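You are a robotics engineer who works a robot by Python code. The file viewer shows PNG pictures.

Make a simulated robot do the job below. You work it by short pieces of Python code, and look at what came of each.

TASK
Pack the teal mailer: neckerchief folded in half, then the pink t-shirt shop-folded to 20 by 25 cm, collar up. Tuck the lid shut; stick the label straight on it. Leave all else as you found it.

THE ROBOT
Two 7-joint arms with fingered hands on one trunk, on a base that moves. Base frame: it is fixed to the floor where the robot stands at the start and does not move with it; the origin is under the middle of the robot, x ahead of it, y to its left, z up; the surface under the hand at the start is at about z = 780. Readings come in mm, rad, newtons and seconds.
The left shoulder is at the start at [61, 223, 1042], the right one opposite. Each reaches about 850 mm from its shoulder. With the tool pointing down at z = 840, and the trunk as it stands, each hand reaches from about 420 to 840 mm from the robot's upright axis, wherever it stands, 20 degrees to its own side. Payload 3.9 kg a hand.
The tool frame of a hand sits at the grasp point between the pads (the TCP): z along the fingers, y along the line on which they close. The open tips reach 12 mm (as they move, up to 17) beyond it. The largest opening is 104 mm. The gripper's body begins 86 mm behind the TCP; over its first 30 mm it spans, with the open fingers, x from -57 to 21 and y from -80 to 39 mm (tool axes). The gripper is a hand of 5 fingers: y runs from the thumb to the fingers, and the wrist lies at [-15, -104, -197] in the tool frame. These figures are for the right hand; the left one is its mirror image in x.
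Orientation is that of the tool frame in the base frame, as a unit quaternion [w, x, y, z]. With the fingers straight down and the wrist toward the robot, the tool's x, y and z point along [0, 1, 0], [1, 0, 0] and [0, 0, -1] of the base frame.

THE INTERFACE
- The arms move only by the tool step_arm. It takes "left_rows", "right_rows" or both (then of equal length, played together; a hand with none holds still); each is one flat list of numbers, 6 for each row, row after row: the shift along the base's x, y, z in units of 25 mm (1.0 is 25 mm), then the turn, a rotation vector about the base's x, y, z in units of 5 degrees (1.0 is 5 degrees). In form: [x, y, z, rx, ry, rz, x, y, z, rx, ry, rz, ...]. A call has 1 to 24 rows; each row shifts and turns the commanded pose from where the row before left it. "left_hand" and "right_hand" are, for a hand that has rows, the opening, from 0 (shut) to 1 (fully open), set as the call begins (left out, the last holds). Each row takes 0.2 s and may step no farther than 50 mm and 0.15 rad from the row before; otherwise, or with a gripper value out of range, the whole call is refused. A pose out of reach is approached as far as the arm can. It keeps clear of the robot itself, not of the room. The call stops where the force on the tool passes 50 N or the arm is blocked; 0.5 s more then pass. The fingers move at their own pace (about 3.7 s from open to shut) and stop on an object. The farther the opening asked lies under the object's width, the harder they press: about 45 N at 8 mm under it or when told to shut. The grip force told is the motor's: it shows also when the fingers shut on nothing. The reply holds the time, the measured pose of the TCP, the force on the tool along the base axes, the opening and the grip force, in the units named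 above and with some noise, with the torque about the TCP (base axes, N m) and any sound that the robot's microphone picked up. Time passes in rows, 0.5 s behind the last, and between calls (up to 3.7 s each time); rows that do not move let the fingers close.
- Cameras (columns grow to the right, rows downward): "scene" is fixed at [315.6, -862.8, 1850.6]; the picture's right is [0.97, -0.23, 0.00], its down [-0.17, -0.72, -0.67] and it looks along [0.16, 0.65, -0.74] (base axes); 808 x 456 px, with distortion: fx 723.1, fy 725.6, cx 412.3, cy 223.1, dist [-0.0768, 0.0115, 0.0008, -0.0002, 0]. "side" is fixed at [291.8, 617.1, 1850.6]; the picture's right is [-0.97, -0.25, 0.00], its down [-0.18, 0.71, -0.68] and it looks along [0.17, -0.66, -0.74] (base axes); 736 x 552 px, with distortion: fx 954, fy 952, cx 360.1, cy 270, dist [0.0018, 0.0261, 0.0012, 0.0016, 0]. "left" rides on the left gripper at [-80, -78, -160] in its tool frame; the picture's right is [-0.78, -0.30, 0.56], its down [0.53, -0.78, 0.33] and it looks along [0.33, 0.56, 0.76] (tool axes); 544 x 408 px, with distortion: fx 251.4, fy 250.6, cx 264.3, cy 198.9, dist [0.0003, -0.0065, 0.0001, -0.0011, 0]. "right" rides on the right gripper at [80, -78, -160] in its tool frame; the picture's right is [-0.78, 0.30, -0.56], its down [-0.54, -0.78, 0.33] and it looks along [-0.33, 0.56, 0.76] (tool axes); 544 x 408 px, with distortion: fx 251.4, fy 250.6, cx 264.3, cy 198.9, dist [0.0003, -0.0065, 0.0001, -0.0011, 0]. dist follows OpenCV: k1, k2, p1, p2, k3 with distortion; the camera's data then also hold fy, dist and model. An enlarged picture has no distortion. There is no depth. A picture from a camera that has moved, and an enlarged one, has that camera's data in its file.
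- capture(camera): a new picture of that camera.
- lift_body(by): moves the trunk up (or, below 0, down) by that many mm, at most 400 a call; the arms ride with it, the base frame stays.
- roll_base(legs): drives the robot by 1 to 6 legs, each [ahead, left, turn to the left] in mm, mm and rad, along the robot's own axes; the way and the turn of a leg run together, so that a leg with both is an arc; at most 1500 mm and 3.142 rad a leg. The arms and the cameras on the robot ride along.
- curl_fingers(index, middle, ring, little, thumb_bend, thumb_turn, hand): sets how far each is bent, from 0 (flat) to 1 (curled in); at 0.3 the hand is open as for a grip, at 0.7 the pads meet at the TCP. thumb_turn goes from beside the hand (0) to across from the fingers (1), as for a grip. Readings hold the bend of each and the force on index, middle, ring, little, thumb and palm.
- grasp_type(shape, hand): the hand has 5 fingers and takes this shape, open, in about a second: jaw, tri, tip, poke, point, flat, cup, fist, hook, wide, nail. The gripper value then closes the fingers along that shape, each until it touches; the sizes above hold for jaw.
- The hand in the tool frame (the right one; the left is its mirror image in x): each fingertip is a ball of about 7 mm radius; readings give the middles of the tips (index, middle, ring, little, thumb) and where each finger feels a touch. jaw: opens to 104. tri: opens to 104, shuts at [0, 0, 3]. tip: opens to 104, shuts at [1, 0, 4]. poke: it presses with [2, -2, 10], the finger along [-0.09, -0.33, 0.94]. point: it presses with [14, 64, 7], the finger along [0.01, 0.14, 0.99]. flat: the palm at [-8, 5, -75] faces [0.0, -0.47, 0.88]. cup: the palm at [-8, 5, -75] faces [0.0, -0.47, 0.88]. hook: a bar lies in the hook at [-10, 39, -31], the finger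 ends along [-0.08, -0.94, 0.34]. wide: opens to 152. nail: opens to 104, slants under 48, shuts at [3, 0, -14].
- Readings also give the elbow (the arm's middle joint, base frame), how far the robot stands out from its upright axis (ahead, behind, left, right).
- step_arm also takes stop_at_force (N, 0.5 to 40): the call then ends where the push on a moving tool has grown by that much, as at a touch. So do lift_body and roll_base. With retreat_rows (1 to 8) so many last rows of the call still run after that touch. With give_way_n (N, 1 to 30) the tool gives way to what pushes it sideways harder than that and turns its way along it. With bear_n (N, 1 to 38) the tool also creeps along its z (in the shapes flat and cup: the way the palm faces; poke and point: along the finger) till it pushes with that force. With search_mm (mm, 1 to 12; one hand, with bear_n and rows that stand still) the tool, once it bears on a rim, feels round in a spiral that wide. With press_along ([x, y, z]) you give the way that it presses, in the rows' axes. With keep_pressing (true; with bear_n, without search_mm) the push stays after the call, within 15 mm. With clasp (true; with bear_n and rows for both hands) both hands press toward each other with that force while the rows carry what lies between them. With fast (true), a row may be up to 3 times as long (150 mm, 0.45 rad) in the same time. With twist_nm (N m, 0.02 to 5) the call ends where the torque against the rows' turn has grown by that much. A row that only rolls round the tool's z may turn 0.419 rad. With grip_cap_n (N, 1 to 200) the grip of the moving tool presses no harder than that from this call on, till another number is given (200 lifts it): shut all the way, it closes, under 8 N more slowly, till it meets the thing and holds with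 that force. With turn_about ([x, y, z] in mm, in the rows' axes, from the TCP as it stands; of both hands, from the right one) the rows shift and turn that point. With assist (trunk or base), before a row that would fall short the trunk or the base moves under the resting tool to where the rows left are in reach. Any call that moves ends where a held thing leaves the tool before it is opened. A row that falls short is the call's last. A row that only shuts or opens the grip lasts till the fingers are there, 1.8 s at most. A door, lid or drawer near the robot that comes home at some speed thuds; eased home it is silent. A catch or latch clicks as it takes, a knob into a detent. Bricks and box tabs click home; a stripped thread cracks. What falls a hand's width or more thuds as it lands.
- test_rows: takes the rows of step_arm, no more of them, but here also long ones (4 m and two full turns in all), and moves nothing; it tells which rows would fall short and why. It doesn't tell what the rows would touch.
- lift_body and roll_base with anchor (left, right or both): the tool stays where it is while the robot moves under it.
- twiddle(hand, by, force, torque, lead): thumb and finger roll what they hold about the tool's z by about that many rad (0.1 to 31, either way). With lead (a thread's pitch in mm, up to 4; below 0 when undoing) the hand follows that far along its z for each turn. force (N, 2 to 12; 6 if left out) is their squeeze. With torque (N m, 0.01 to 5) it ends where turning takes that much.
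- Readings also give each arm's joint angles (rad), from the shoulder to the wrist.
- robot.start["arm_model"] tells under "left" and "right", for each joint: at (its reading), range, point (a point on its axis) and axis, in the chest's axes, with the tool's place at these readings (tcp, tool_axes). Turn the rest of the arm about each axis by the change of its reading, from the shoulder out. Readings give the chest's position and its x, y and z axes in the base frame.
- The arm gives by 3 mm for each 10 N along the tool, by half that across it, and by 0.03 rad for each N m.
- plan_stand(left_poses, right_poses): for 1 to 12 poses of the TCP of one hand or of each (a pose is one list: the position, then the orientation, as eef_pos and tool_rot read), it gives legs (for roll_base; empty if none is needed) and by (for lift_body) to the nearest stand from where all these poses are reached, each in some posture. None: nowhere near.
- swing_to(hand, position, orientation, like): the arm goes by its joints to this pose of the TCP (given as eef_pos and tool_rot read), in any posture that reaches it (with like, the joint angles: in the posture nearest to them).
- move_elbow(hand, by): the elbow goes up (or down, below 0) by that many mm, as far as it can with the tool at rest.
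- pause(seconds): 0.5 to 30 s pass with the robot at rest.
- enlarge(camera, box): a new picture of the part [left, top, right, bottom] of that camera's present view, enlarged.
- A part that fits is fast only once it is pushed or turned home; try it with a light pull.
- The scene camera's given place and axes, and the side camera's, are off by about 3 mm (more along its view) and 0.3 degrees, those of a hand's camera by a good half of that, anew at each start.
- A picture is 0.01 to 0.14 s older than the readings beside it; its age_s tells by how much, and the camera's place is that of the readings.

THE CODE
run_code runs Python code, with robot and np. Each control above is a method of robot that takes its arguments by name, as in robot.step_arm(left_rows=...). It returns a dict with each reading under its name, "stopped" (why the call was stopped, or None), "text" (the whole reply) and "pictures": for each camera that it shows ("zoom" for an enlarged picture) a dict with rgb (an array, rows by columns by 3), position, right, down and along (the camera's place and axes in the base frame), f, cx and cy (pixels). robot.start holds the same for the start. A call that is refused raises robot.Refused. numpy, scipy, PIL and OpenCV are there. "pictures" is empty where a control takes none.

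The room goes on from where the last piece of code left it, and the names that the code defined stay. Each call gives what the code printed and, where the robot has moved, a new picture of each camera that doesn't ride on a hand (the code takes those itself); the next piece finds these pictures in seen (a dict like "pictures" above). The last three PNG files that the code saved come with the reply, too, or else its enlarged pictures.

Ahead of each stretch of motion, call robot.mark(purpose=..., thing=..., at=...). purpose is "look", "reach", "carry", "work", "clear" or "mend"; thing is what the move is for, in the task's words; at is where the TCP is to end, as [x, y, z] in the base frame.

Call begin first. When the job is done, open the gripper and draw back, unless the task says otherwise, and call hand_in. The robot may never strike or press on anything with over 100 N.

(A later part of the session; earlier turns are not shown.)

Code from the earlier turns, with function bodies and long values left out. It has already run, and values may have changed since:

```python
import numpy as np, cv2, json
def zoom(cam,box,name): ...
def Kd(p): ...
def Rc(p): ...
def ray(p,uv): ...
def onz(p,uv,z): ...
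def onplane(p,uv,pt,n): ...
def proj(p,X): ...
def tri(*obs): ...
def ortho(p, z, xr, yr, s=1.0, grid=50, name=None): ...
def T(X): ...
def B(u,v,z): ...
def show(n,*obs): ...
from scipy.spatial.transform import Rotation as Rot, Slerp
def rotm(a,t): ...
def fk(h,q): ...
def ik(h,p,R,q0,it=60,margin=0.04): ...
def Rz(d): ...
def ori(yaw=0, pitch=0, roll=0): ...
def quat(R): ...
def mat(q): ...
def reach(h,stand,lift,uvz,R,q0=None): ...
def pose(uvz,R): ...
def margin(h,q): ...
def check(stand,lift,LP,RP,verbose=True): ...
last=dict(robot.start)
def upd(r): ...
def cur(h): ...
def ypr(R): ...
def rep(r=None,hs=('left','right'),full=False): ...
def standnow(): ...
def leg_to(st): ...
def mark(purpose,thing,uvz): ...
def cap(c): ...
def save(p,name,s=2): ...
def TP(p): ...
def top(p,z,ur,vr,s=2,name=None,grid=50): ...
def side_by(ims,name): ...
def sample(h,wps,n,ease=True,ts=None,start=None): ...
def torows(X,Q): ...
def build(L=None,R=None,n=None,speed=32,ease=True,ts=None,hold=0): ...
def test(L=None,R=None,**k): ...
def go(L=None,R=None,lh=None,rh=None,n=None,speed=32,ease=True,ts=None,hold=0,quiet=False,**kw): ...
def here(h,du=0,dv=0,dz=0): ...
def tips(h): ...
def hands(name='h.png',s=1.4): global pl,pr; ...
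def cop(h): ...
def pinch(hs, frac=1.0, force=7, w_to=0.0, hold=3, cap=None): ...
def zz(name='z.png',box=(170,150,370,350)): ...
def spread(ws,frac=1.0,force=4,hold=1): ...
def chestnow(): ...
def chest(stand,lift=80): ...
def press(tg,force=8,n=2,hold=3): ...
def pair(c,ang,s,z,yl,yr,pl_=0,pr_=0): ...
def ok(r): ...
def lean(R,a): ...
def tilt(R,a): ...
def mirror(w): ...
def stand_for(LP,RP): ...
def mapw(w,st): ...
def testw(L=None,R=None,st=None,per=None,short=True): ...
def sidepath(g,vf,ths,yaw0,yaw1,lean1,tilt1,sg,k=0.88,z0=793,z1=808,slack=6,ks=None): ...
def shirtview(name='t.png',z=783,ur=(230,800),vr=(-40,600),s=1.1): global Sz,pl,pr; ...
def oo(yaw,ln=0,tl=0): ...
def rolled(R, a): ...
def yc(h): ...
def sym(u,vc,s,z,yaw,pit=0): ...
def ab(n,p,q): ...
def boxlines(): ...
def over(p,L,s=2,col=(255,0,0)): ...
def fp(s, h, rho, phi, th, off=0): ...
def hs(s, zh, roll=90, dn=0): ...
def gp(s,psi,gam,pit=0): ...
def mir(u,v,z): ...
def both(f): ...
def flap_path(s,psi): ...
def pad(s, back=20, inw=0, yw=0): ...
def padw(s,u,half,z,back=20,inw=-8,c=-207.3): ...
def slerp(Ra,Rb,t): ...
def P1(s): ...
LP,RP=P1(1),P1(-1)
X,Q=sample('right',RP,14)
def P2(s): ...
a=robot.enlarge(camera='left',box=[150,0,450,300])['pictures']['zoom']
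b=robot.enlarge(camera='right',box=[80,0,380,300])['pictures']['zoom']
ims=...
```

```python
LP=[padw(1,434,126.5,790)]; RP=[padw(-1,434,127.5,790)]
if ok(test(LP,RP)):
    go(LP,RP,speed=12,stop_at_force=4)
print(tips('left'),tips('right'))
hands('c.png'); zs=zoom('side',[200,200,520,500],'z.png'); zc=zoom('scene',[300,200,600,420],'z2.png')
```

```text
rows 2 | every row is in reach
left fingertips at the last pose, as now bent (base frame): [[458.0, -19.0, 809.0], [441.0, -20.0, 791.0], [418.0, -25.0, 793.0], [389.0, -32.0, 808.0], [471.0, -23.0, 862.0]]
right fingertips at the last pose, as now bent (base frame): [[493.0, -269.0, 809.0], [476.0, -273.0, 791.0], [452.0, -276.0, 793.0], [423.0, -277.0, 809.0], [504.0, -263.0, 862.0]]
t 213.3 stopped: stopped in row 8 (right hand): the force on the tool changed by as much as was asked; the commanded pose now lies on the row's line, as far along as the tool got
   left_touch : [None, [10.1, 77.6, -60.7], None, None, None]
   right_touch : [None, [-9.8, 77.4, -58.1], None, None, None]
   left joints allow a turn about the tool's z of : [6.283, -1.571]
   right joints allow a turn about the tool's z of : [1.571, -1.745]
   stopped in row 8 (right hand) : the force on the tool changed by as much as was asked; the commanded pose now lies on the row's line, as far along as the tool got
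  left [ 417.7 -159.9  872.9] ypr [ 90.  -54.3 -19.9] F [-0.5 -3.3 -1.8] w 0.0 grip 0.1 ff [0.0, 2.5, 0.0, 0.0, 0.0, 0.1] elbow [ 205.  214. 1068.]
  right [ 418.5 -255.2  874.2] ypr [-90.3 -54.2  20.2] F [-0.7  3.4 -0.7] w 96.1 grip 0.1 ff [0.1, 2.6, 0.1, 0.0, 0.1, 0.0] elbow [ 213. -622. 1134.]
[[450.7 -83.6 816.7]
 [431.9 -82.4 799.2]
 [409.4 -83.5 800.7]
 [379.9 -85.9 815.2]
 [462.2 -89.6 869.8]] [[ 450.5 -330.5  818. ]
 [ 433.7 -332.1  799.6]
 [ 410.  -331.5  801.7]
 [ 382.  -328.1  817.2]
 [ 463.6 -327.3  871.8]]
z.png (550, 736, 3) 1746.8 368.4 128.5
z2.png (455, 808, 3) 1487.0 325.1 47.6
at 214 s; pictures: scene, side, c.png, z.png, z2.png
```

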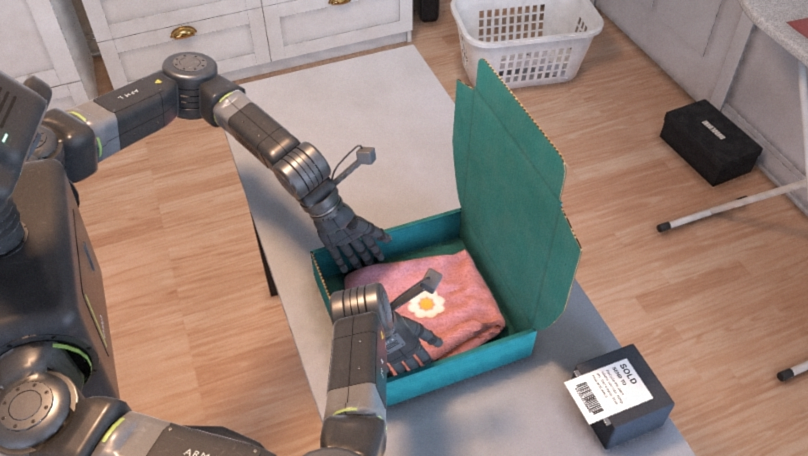

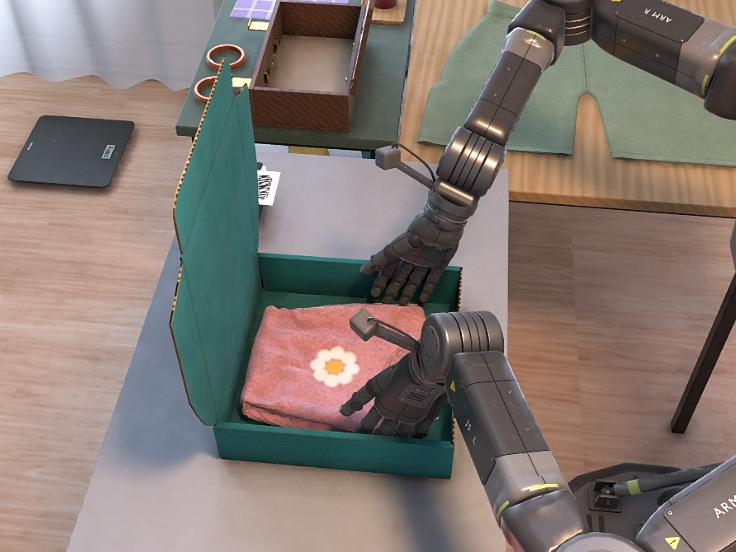

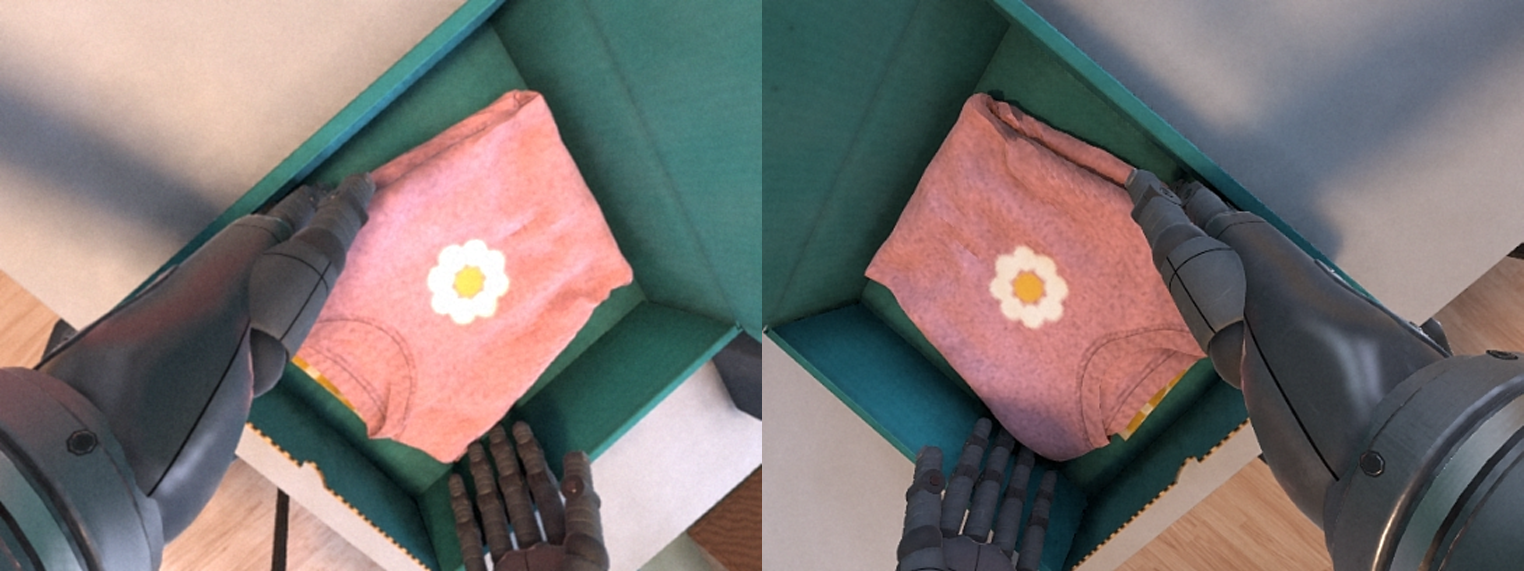

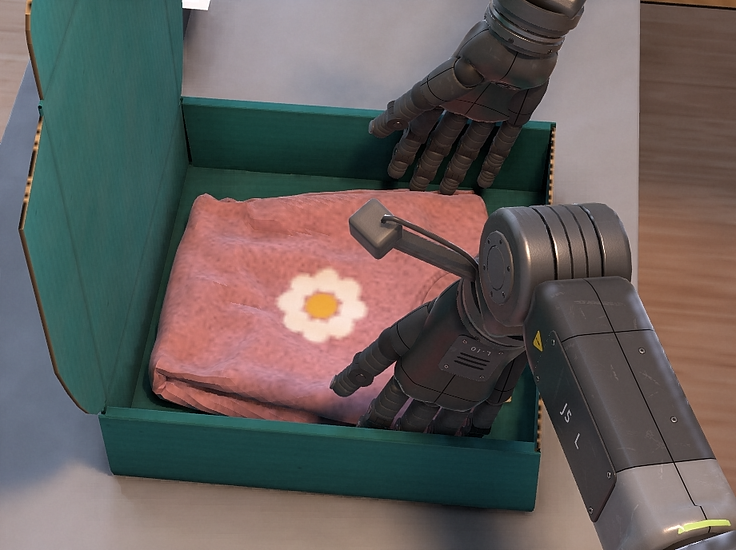

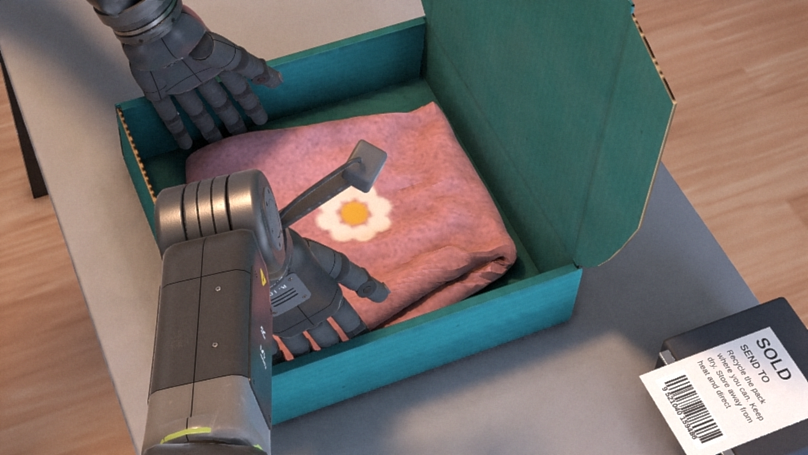

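```python
def P3(s): return [padw(s,434,121,793,inw=-7),padw(s,434,112,792,inw=0),padw(s,434,97,792,inw=9)]
LP,RP=P3(1),P3(-1)
if ok(test(LP,RP)):
    go(LP,RP,n=9,stop_at_force=12)
print(tips('left'),tips('right'))
hands('c.png'); zs=zoom('side',[200,200,520,500],'z.png'); zc=zoom('scene',[300,200,600,420],'z2.png')
```

```text
rows 4 | every row is in reach
left fingertips at the last pose, as now bent (base frame): [[463.0, -43.0, 813.0], [445.0, -48.0, 795.0], [422.0, -49.0, 796.0], [392.0, -49.0, 811.0], [473.0, -34.0, 865.0]]
right fingertips at the last pose, as now bent (base frame): [[489.0, -244.0, 812.0], [471.0, -244.0, 794.0], [448.0, -251.0, 795.0], [421.0, -259.0, 811.0], [503.0, -251.0, 863.0]]
t 215.8 stopped: None
   left joints allow a turn about the tool's z of : [6.283, -1.92]
   right joints allow a turn about the tool's z of : [1.92, -6.283]
  left [ 412.7 -160.4  885. ] ypr [ 90.2 -70.5 -20.3] F [-0.9 -0.2 -1.2] w 0.0 grip 0.1 ff [0.0, 0.0, 0.0, 0.0, 0.1, 0.0] elbow [ 174.  244. 1048.]
  right [ 411.8 -253.5  884.6] ypr [-89.7 -70.3  20.1] F [-0.3  0.5  0. ] w 96.1 grip 0.1 ff [0.0, 0.1, 0.0, 0.0, 0.0, 0.1] elbow [ 184. -653. 1109.]
[[ 452.5 -105.   811.5]
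 [ 433.8 -106.2  793.6]
 [ 411.2 -105.3  795.2]
 [ 381.7 -101.1  809.2]
 [ 463.6  -97.8  864.4]] [[ 450.7 -307.8  811.1]
 [ 433.6 -302.9  793.9]
 [ 410.2 -308.9  794.6]
 [ 382.2 -312.6  810.2]
 [ 464.2 -317.4  864. ]]
z.png (550, 736, 3) 1746.8 368.4 128.5
z2.png (455, 808, 3) 1487.0 325.1 47.6
at 216 s; pictures: scene, side, c.png, z.png, z2.png
```

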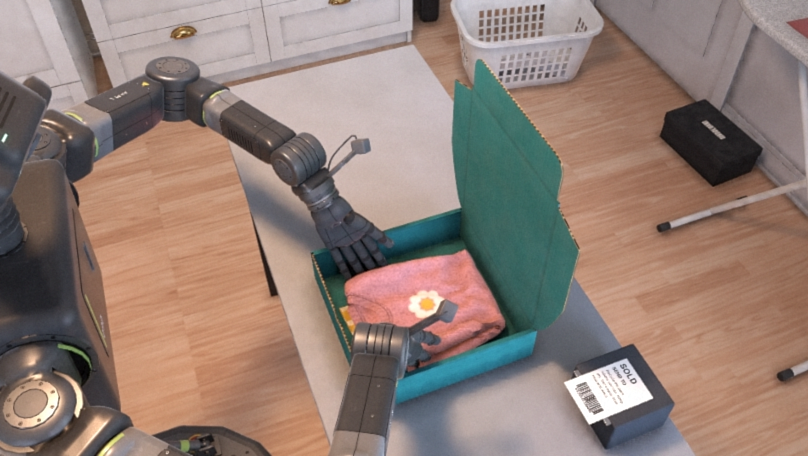

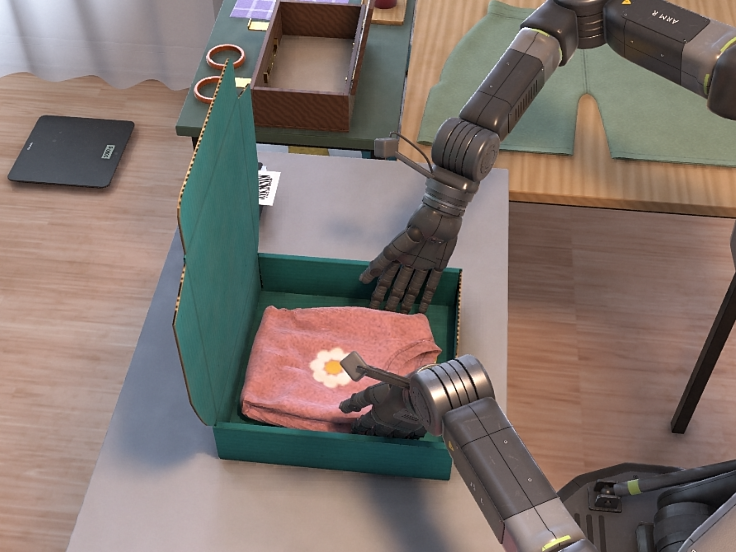

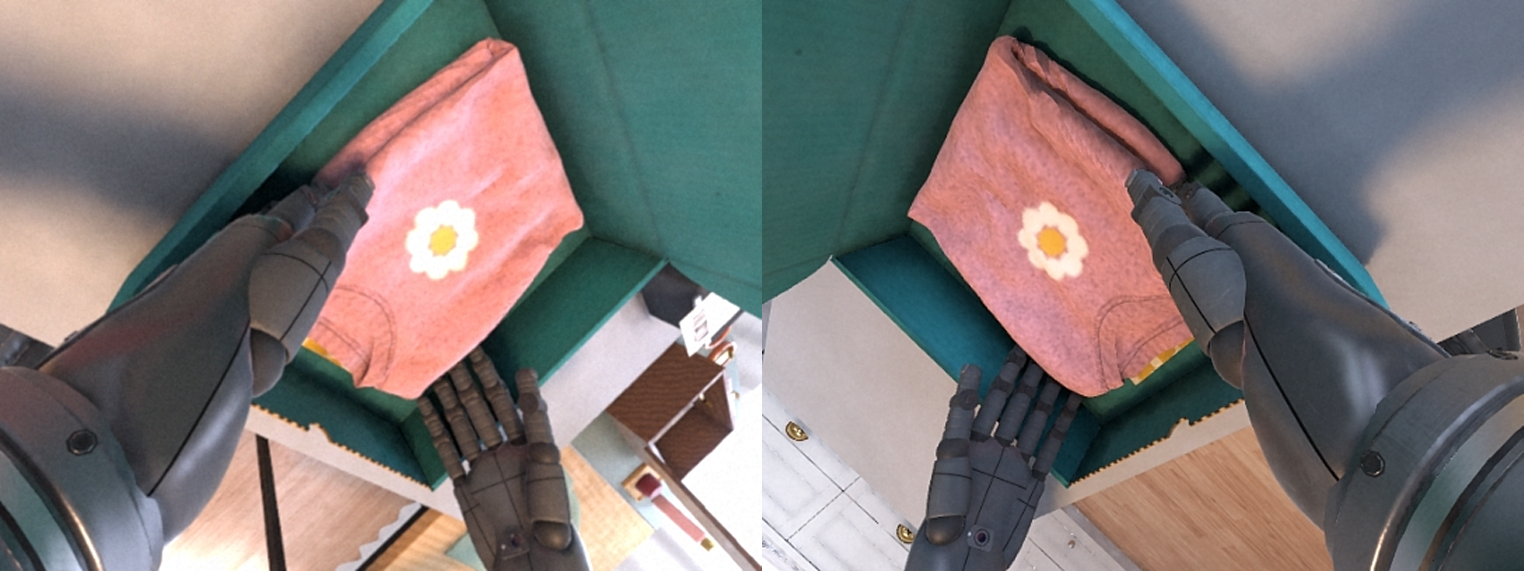

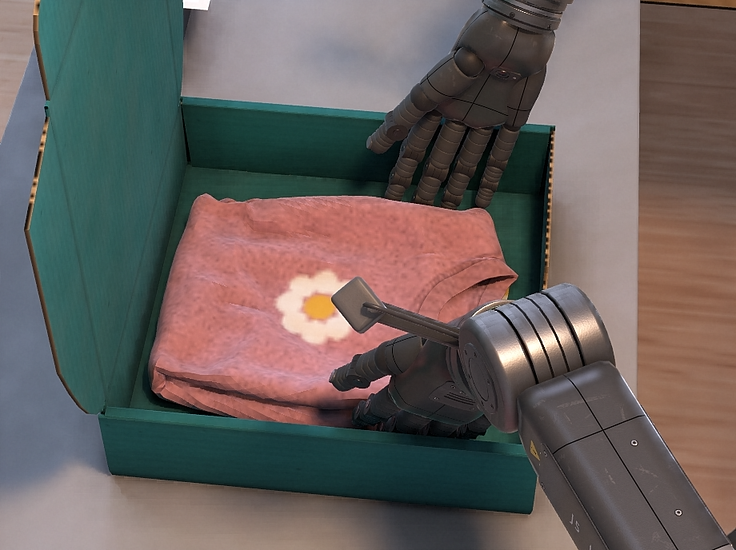

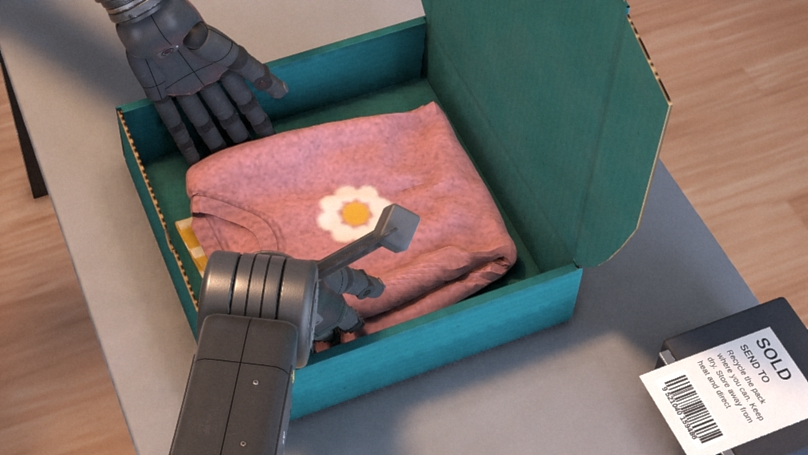

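```python
def edgeview(z=797):
    a=robot.enlarge(camera='left',box=[150,0,470,320])['pictures']['zoom']; b=robot.enlarge(camera='right',box=[60,0,380,320])['pictures']['zoom']
    print(T(a['position']),T(b['position']))
    side_by([np.array(top(x,z,(330,640),(-360,-55),2.5,None,20)) for x in (a,b)],'t.png'); return a,b
a,b=edgeview()
```

```text
[ 444.6  -35.9 1031.2] [ 443.6 -376.7 1032.2]
at 216 s; pictures: t.png
```

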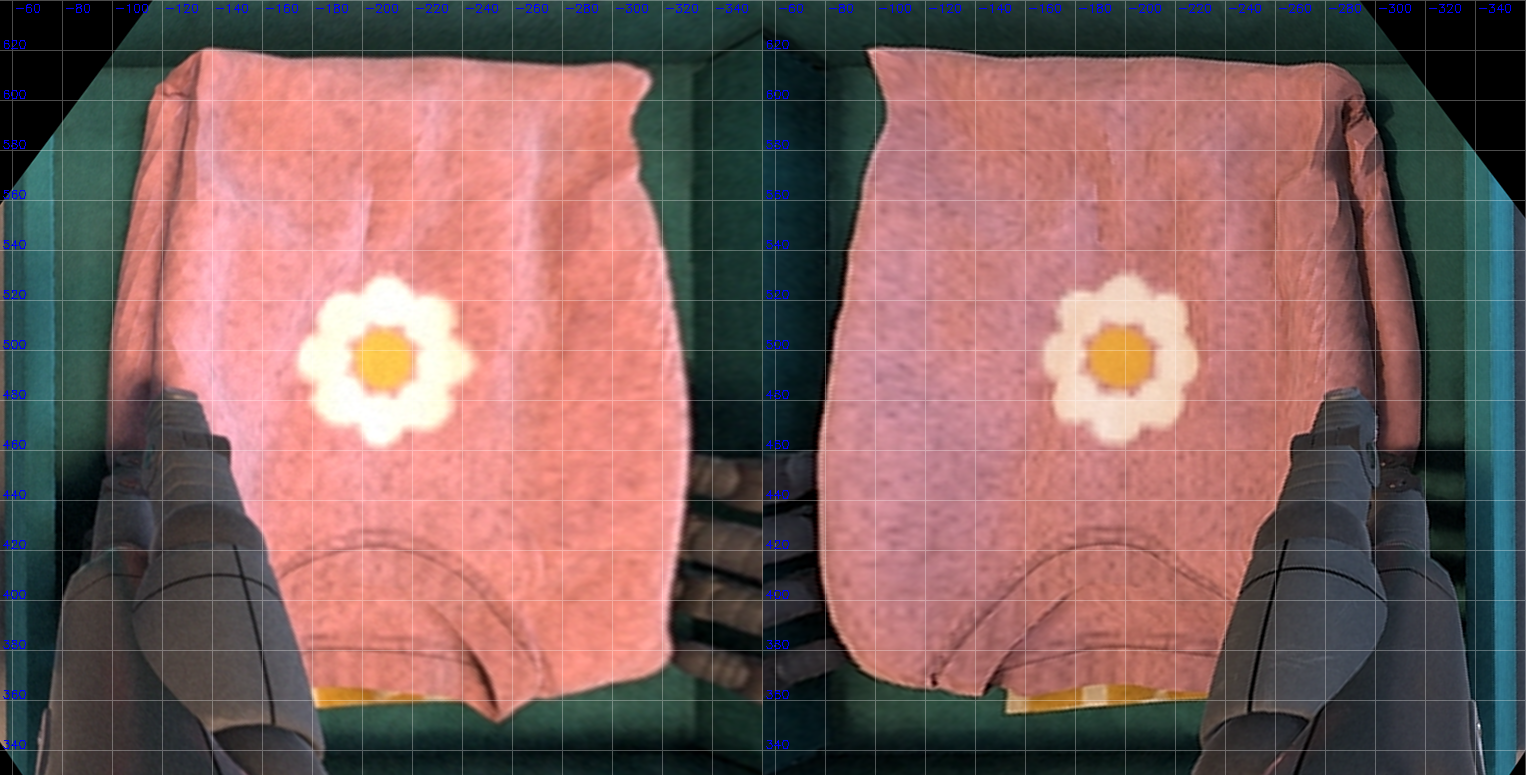

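```python
def P4(s): return [padw(s,434,88,791,inw=12)]
LP,RP=P4(1),P4(-1)
if ok(test(LP,RP)): go(LP,RP,n=3,stop_at_force=12)
def P5(s): return [padw(s,440,117,792,inw=-3),padw(s,492,121,792,inw=-6)]
LP,RP=P5(1),P5(-1)
if ok(test(LP,RP)): go(LP,RP,n=8,ts=[1,2])
print(tips('left'),tips('right'))
a,b=edgeview(); zs=zoom('side',[200,200,520,500],'z.png'); zc=zoom('scene',[300,200,600,420],'z2.png')
```

```text
rows 1 | every row is in reach
left fingertips at the last pose, as now bent (base frame): [[464.0, -54.0, 810.0], [446.0, -58.0, 792.0], [423.0, -60.0, 794.0], [393.0, -58.0, 808.0], [474.0, -42.0, 862.0]]
right fingertips at the last pose, as now bent (base frame): [[488.0, -233.0, 810.0], [469.0, -230.0, 792.0], [447.0, -239.0, 792.0], [420.0, -249.0, 808.0], [502.0, -243.0, 861.0]]
t 217.2 stopped: None
   left_touch : [None, [15.1, 116.1, -18.9], None, None, None]
   left joints allow a turn about the tool's z of : [6.283, -1.92]
   right joints allow a turn about the tool's z of : [1.92, -6.283]
  left [ 411.1 -166.7  886.1] ypr [ 89.6 -74.  -19.7] F [-0.7 -0.1 -0.6] w 0.0 grip 0.1 ff [0.1, 0.6, 0.1, 0.0, 0.0, 0.1] elbow [ 172.  244. 1042.]
  right [ 411.9 -247.5  886.5] ypr [-89.9 -73.9  20.1] F [-1.  -0.2  1.8] w 96.1 grip 0.0 ff [0.1, 0.0, 0.0, 0.0, 0.0, 0.1] elbow [ 183. -654. 1102.]
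rows 5 | every row is in reach
left fingertips at the last pose, as now bent (base frame): [[517.0, -17.0, 811.0], [500.0, -18.0, 793.0], [477.0, -23.0, 795.0], [448.0, -29.0, 809.0], [529.0, -19.0, 864.0]]
right fingertips at the last pose, as now bent (base frame): [[549.0, -255.0, 809.0], [531.0, -259.0, 791.0], [508.0, -262.0, 792.0], [479.0, -263.0, 809.0], [560.0, -251.0, 862.0]]
t 219.5 stopped: None
   left joints allow a turn about the tool's z of : [6.283, -1.745]
   right joints allow a turn about the tool's z of : [1.745, -6.283]
  left [ 476.4 -161.6  868.7] ypr [ 89.9 -56.2 -20.3] F [-0.2 -0.5 -0.9] w 0.0 grip 0.0 ff [0.1, 0.1, 0.1, 0.0, 0.1, 0.0] elbow [ 219.  192. 1064.]
  right [ 475.1 -253.5  868.1] ypr [-90.1 -55.9  20. ] F [-1.1  0.5  1.2] w 96.1 grip 0.0 ff [0.0, 0.0, 0.0, 0.0, 0.1, 0.0] elbow [ 227. -600. 1127.]
[[510.7 -87.6 810.4]
 [493.9 -86.8 792.5]
 [469.5 -87.5 794.1]
 [439.9 -89.  808.5]
 [521.8 -92.1 863.7]] [[ 508.  -326.8  809.7]
 [ 491.6 -332.3  791.8]
 [ 467.5 -328.   793.5]
 [ 439.4 -325.4  809.2]
 [ 521.2 -325.   863.6]]
[ 499.1  -72.5 1039.6] [ 497.  -341.8 1040.6]
z.png (550, 736, 3) 1746.8 368.4 128.5
z2.png (455, 808, 3) 1487.0 325.1 47.6
at 220 s; pictures: scene, side, t.png, z.png, z2.png
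```

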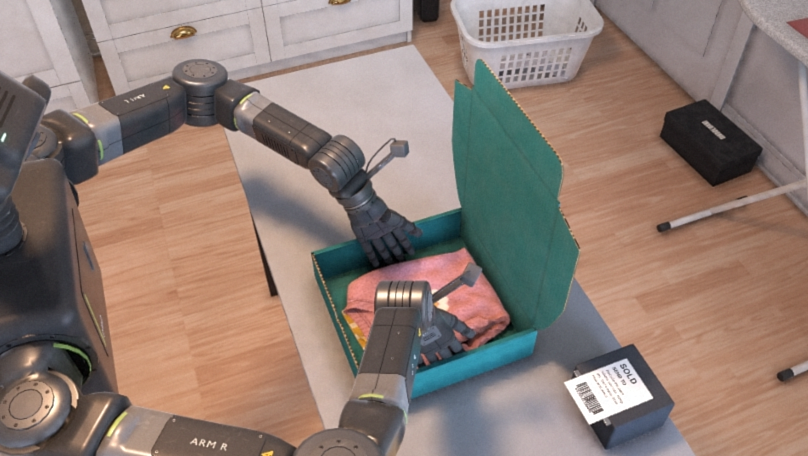

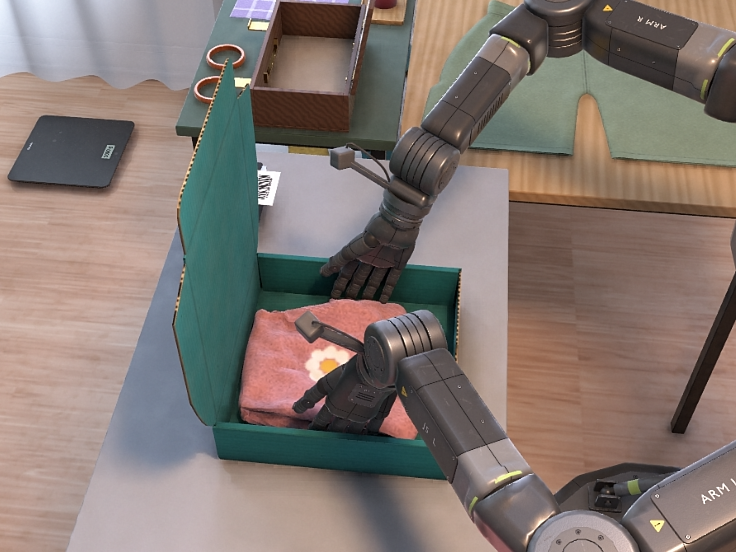

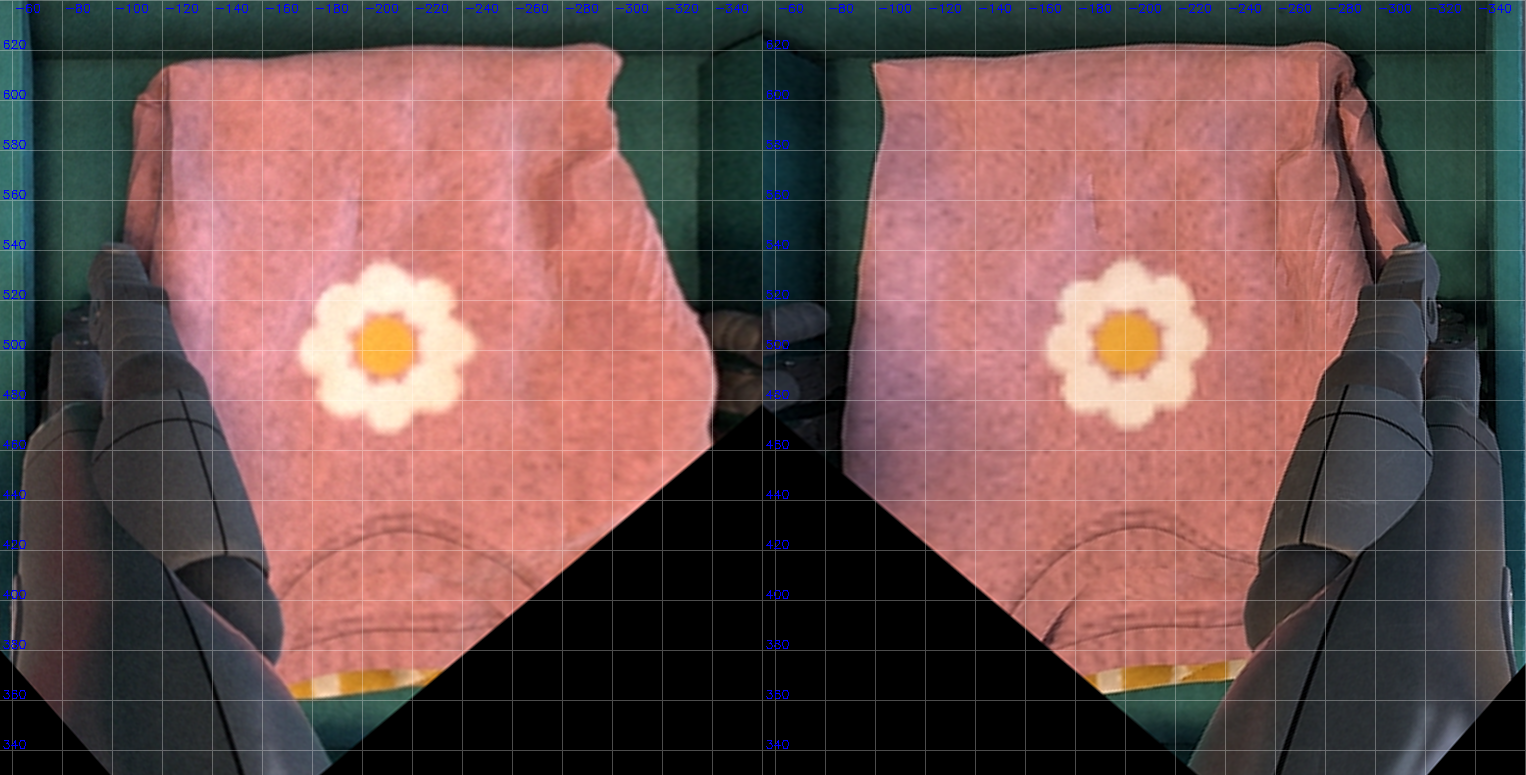

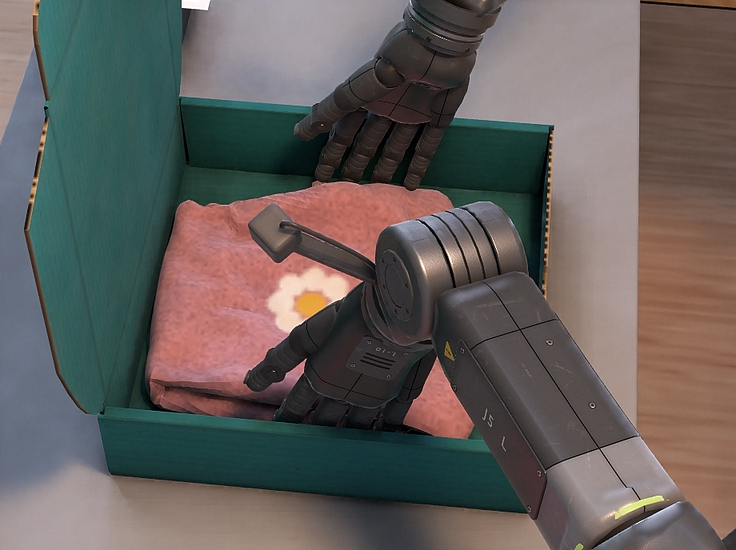

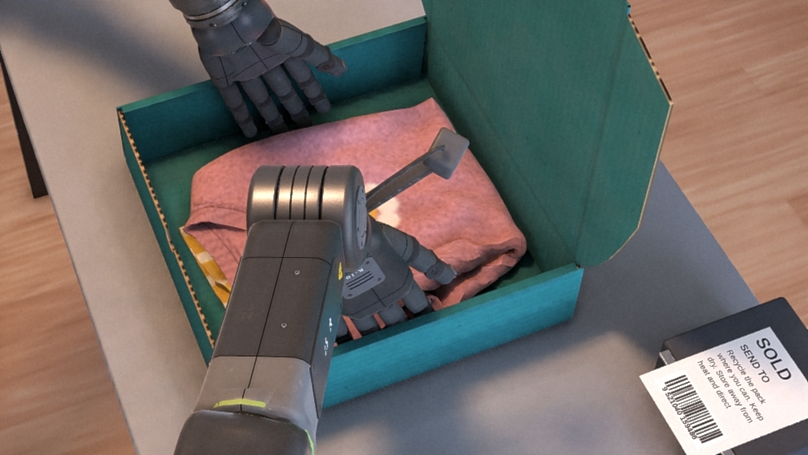

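```python
LP=[padw(1,492,107,792,inw=0),padw(1,492,93,792,inw=6)]; RP=[padw(-1,462,108,791.5,inw=0),padw(-1,432,92,791.5,inw=6)]
if ok(test(LP,RP)): go(LP,RP,n=7,ts=[1,2])
print(tips('left'),tips('right'))
a,b=edgeview(); zs=zoom('side',[200,200,520,500],'z.png'); zc=zoom('scene',[300,200,600,420],'z2.png')
```

```text
rows 2 | every row is in reach
left fingertips at the last pose, as now bent (base frame): [[520.0, -42.0, 811.0], [504.0, -46.0, 792.0], [480.0, -48.0, 794.0], [450.0, -49.0, 809.0], [531.0, -35.0, 863.0]]
right fingertips at the last pose, as now bent (base frame): [[487.0, -236.0, 809.0], [470.0, -240.0, 791.0], [446.0, -242.0, 792.0], [418.0, -249.0, 808.0], [500.0, -241.0, 861.0]]
t 221.7 stopped: None
   left joints allow a turn about the tool's z of : [6.283, -1.92]
   right joints allow a turn about the tool's z of : [1.92, -6.283]
  left [ 471.3 -170.9  880.9] ypr [ 90.2 -68.  -20. ] F [-0.6 -0.2 -0.8] w 0.0 grip 0.1 ff [0.1, 0.0, 0.0, 0.0, 0.0, 0.0] elbow [ 204.  206. 1047.]
  right [ 412.  -242.2  880.9] ypr [-89.7 -67.8  20.1] F [ 0.2 -0.4  3.2] w 96.1 grip 0.1 ff [0.0, 0.0, 0.0, 0.0, 0.1, 0.0] elbow [ 194. -642. 1110.]
[[ 509.8 -111.9  809.6]
 [ 492.9 -113.5  791.7]
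 [ 468.5 -112.2  793.5]
 [ 439.  -109.   807.8]
 [ 521.1 -106.8  862.7]] [[ 450.2 -300.   809.8]
 [ 434.1 -299.6  791.5]
 [ 408.7 -300.9  794.5]
 [ 381.7 -303.8  808.9]
 [ 463.5 -307.6  863.1]]
[ 501.8  -52.3 1032.3] [ 441.8 -360.  1033.4]
z.png (550, 736, 3) 1746.8 368.4 128.5
z2.png (455, 808, 3) 1487.0 325.1 47.6
at 223 s; pictures: scene, side, t.png, z.png, z2.png
```

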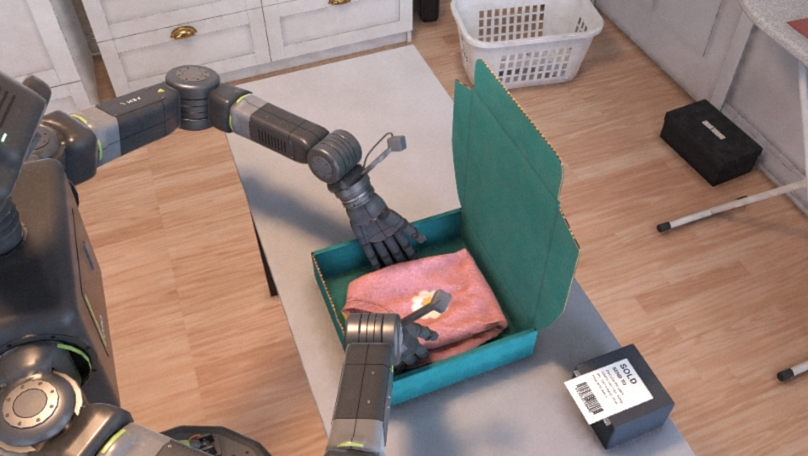

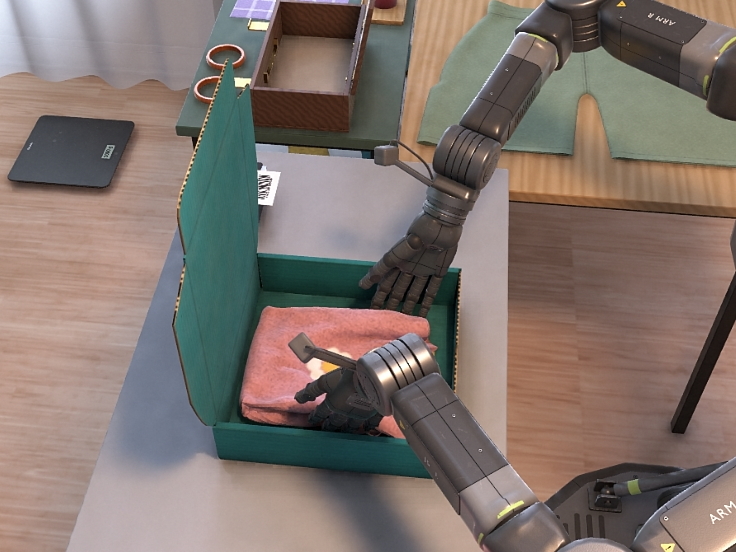

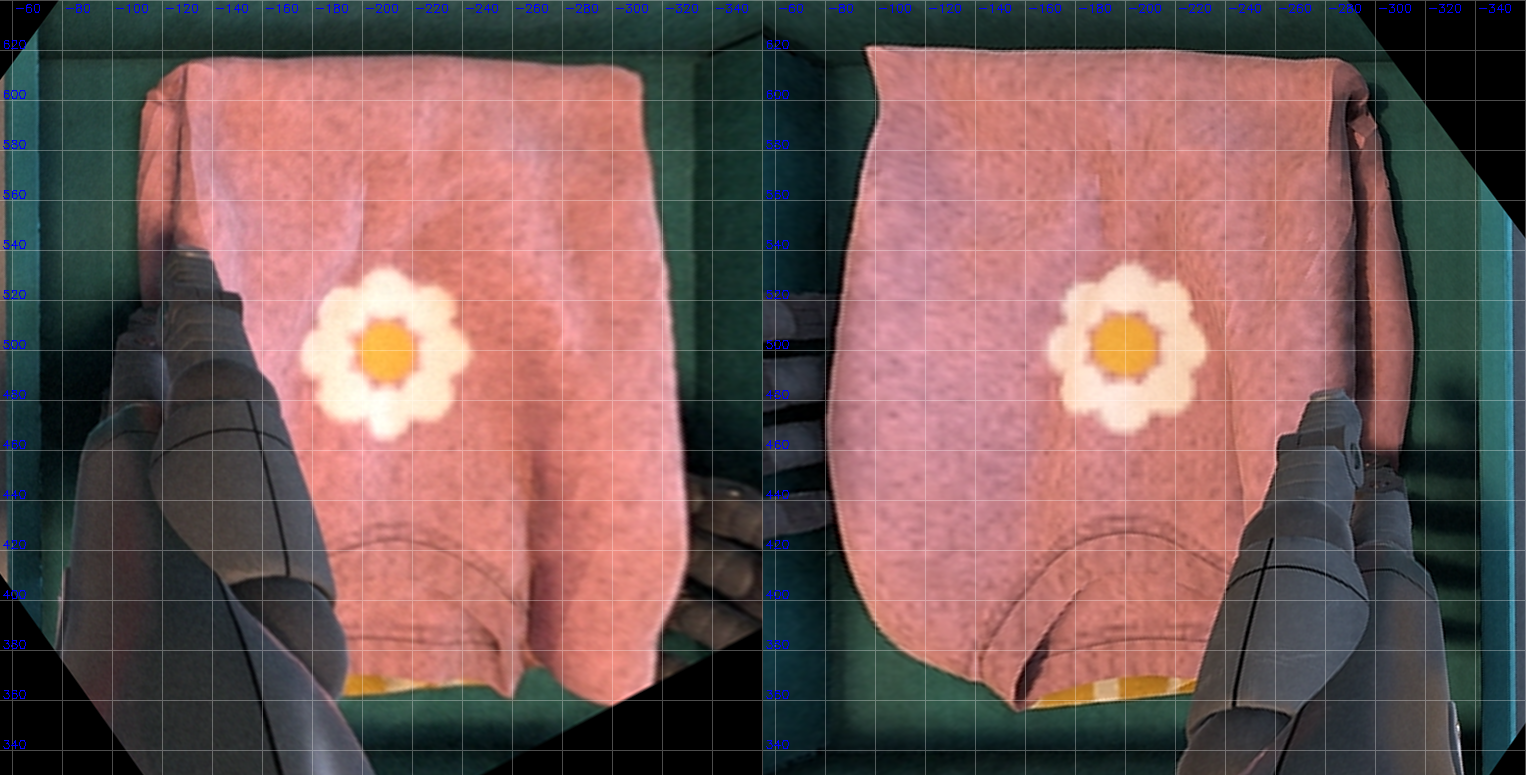

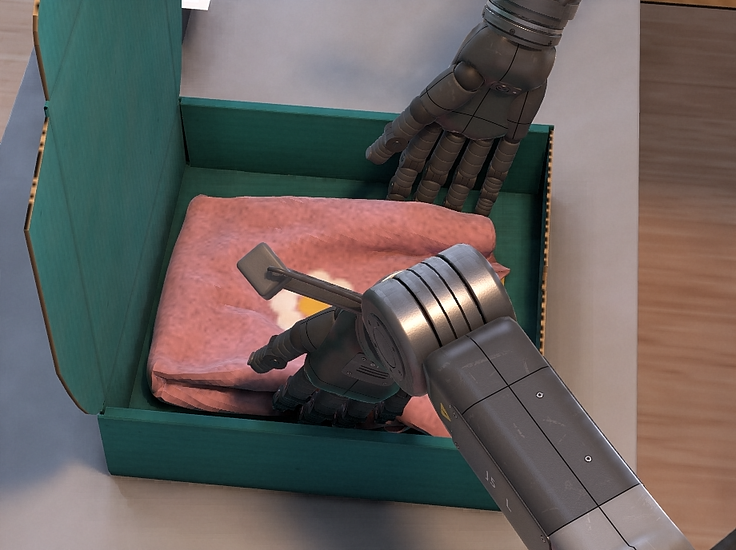

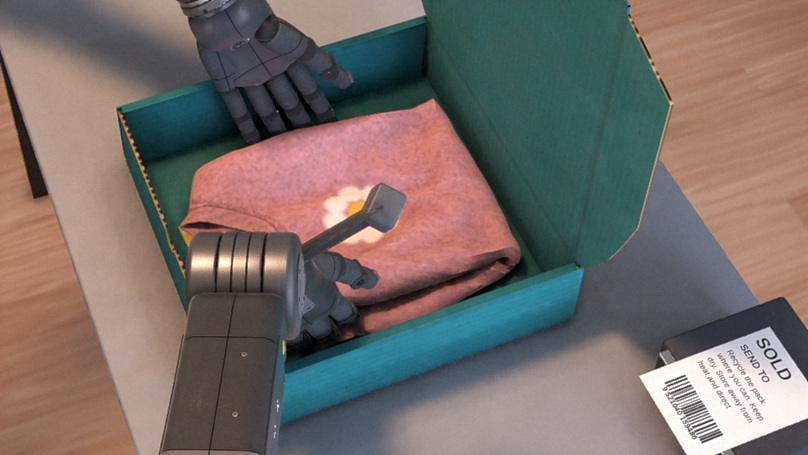

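```python
LP=[padw(1,490,97,799,inw=6),padw(1,482,112,822,inw=0),padw(1,462,118,885,inw=-5)]; RP=[padw(-1,431,94,799,inw=6),padw(-1,431,112,822,inw=0),padw(-1,440,118,885,inw=-5)]
if ok(test(LP,RP)): go(LP,RP,n=8,ts=[1,2.3,4.5])
a,b=edgeview(); zs=zoom('side',[200,200,520,500],'z.png'); zc=zoom('scene',[300,200,600,420],'z2.png')
```

```text
rows 3 | every row is in reach
left fingertips at the last pose, as now bent (base frame): [[487.0, -24.0, 904.0], [471.0, -26.0, 886.0], [447.0, -30.0, 888.0], [417.0, -35.0, 903.0], [499.0, -26.0, 957.0]]
right fingertips at the last pose, as now bent (base frame): [[497.0, -259.0, 902.0], [479.0, -262.0, 884.0], [456.0, -265.0, 885.0], [427.0, -267.0, 902.0], [509.0, -255.0, 955.0]]
t 229.1 stopped: None
   left joints allow a turn about the tool's z of : [6.283, -1.571]
   right joints allow a turn about the tool's z of : [1.571, -6.283]
  left [ 445.5 -162.9  962.4] ypr [ 89.9 -56.8 -19.9] F [-0.4 -0.7 -0.9] w 0.0 grip 0.1 ff [0.0, 0.0, 0.0, 0.1, 0.0, 0.0] elbow [ 215.  208. 1107.]
  right [ 423.2 -251.3  961.7] ypr [-90.3 -57.6  19.5] F [-0.8  0.6  0.1] w 96.1 grip 0.0 ff [0.1, 0.0, 0.0, 0.0, 0.0, 0.0] elbow [ 204. -629. 1170.]
[ 469.5  -72.3 1133. ] [ 447.2 -343.9 1131.9]
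z.png (550, 736, 3) 1746.8 368.4 128.5
z2.png (455, 808, 3) 1487.0 325.1 47.6
at 229 s; pictures: scene, side, t.png, z.png, z2.png
```

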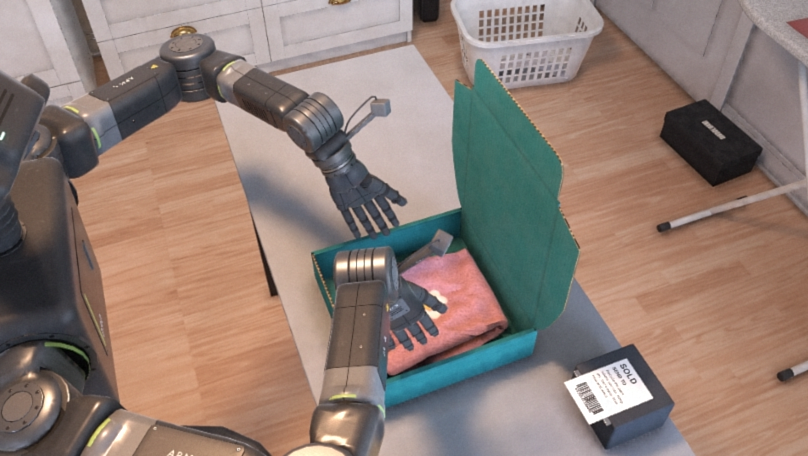

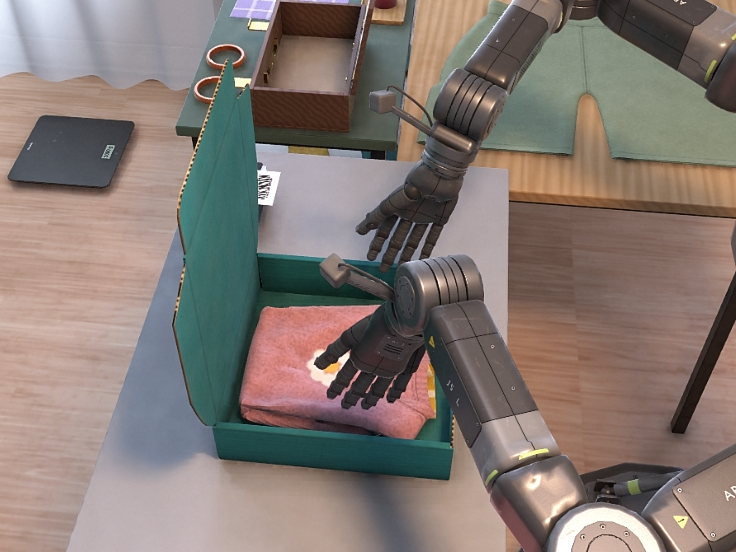

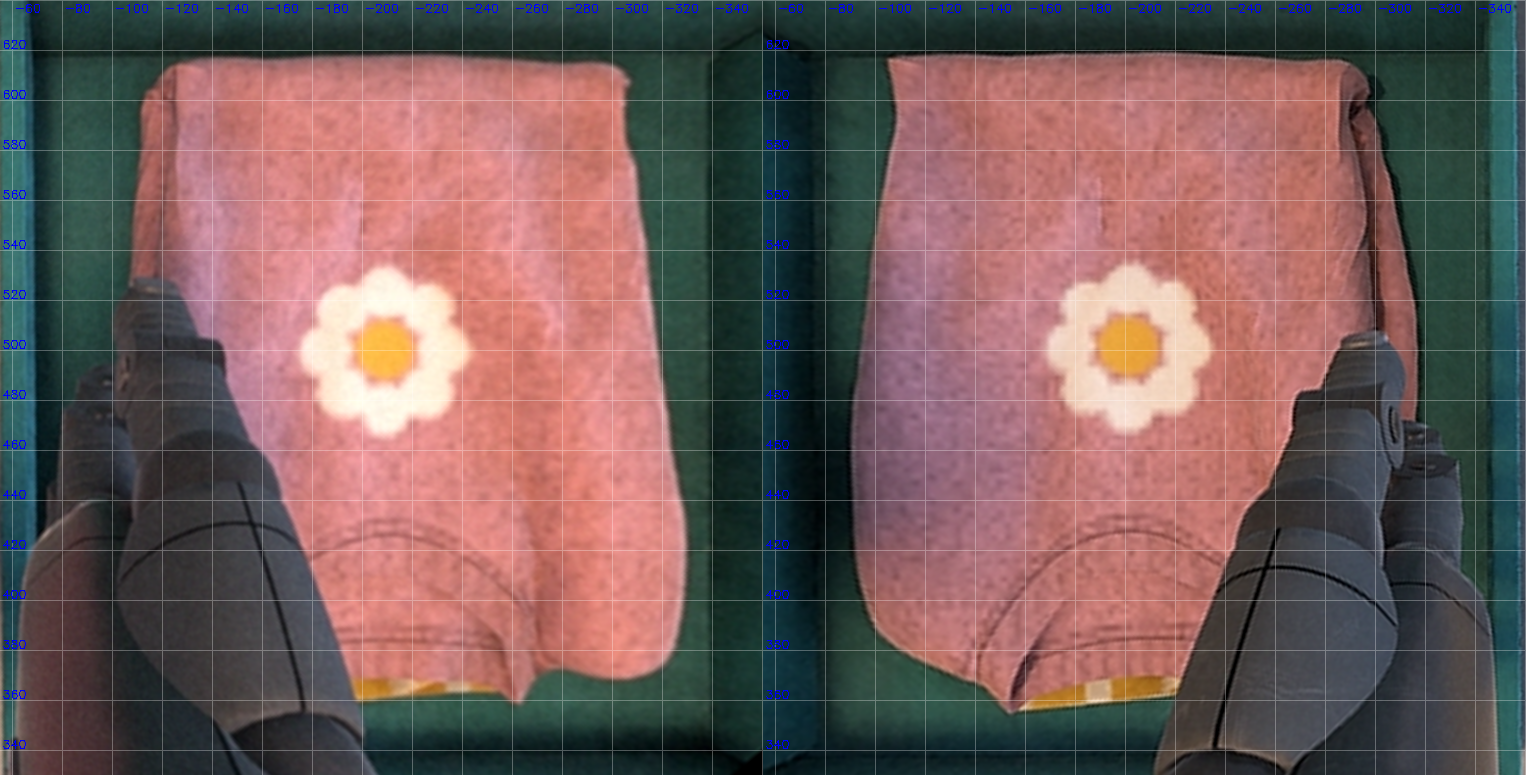

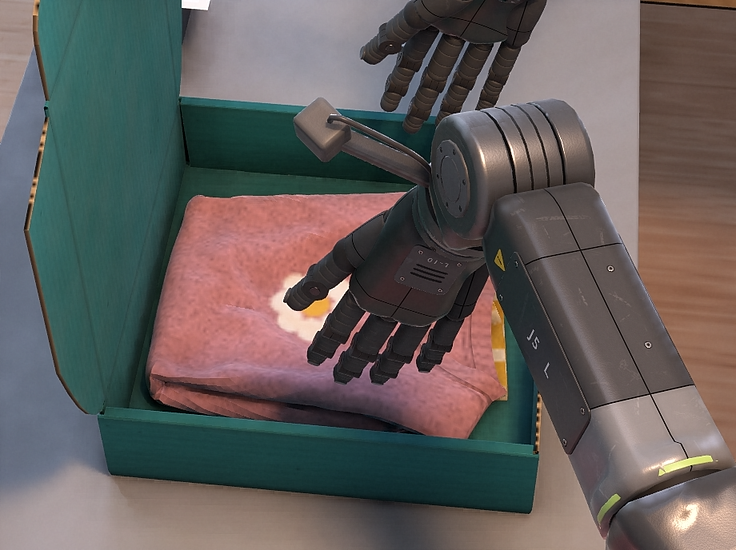

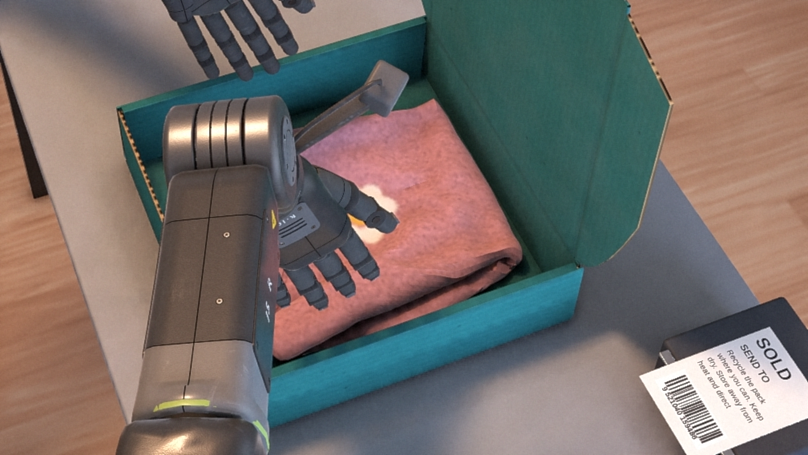

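```python
def pinkmask(p):
    im=p['rgb'].astype(float); r,g,b_=im[...,0],im[...,1],im[...,2]
    return (r>g*1.25+6)&(b_>g*0.75)&(r>45)
def sil(p,us,z):
    m=pinkmask(p); out=[]
    vs=np.arange(-360,-55,0.5)
    for u in us:
        uv=proj(p,np.array([B(u,v,z) for v in vs])); ij=np.round(uv).astype(int)
        okk=(ij[:,0]>=0)&(ij[:,1]>=0)&(ij[:,0]<m.shape[1])&(ij[:,1]<m.shape[0])
        k=np.zeros(len(vs),bool); k[okk]=m[ij[okk,1],ij[okk,0]]
        k=np.convolve(k,np.ones(5),'same')>=3
        out.append((vs[k].max(),vs[k].min()) if k.any() else (np.nan,np.nan))
    return np.array(out)
us=[385,400,420,440,470,500,530,560,590]
def outline(views,z=810):
    print('u   ',us)
    for nm,p in views:
        s_=sil(p,us,z); print(nm,T(p['position']).round(),'\n   L',s_[:,0],'\n   R',s_[:,1])
outline([('left',a),('right',b),('scene',zc),('side',zs)])
side_by([np.array(top(x,810,(330,640),(-360,-55),2.5,None,20)) for x in (zs,zc)],'t.png')
```

```text
u    [385, 400, 420, 440, 470, 500, 530, 560, 590]
left [ 470.  -72. 1133.] 
   L [ -67.5  -71.5  -82.5 -164.5 -150.  -140.5 -106.5 -108.  -109.5] 
   R [-313.  -317.5 -317.5 -317.  -311.5 -306.5 -304.  -299.5 -296. ]
right [ 447. -344. 1132.] 
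   L [-118.  -106.  -103.  -104.5 -103.5 -107.  -109.5 -113.5 -118. ] 
   R [-233.  -238.5 -247.  -257.  -271.  -317.  -313.  -307.5 -298. ]
scene [ 196. -898. 1851.] 
   L [-299.  -267.5 -251.  -239.  -243.5 -118.5 -109.5 -116.  -116. ] 
   R [-314.5 -315.5 -312.  -307.5 -319.  -319.  -318.5 -315.  -308. ]
side [ 373.  572. 1851.] 
   L [ -98.   -98.  -102.5 -123.  -130.  -127.   -98.5  -99.  -101.5] 
   R [-207.5 -169.5 -177.  -256.  -313.  -307.5 -304.  -300.  -295.5]
at 229 s; pictures: t.png
```

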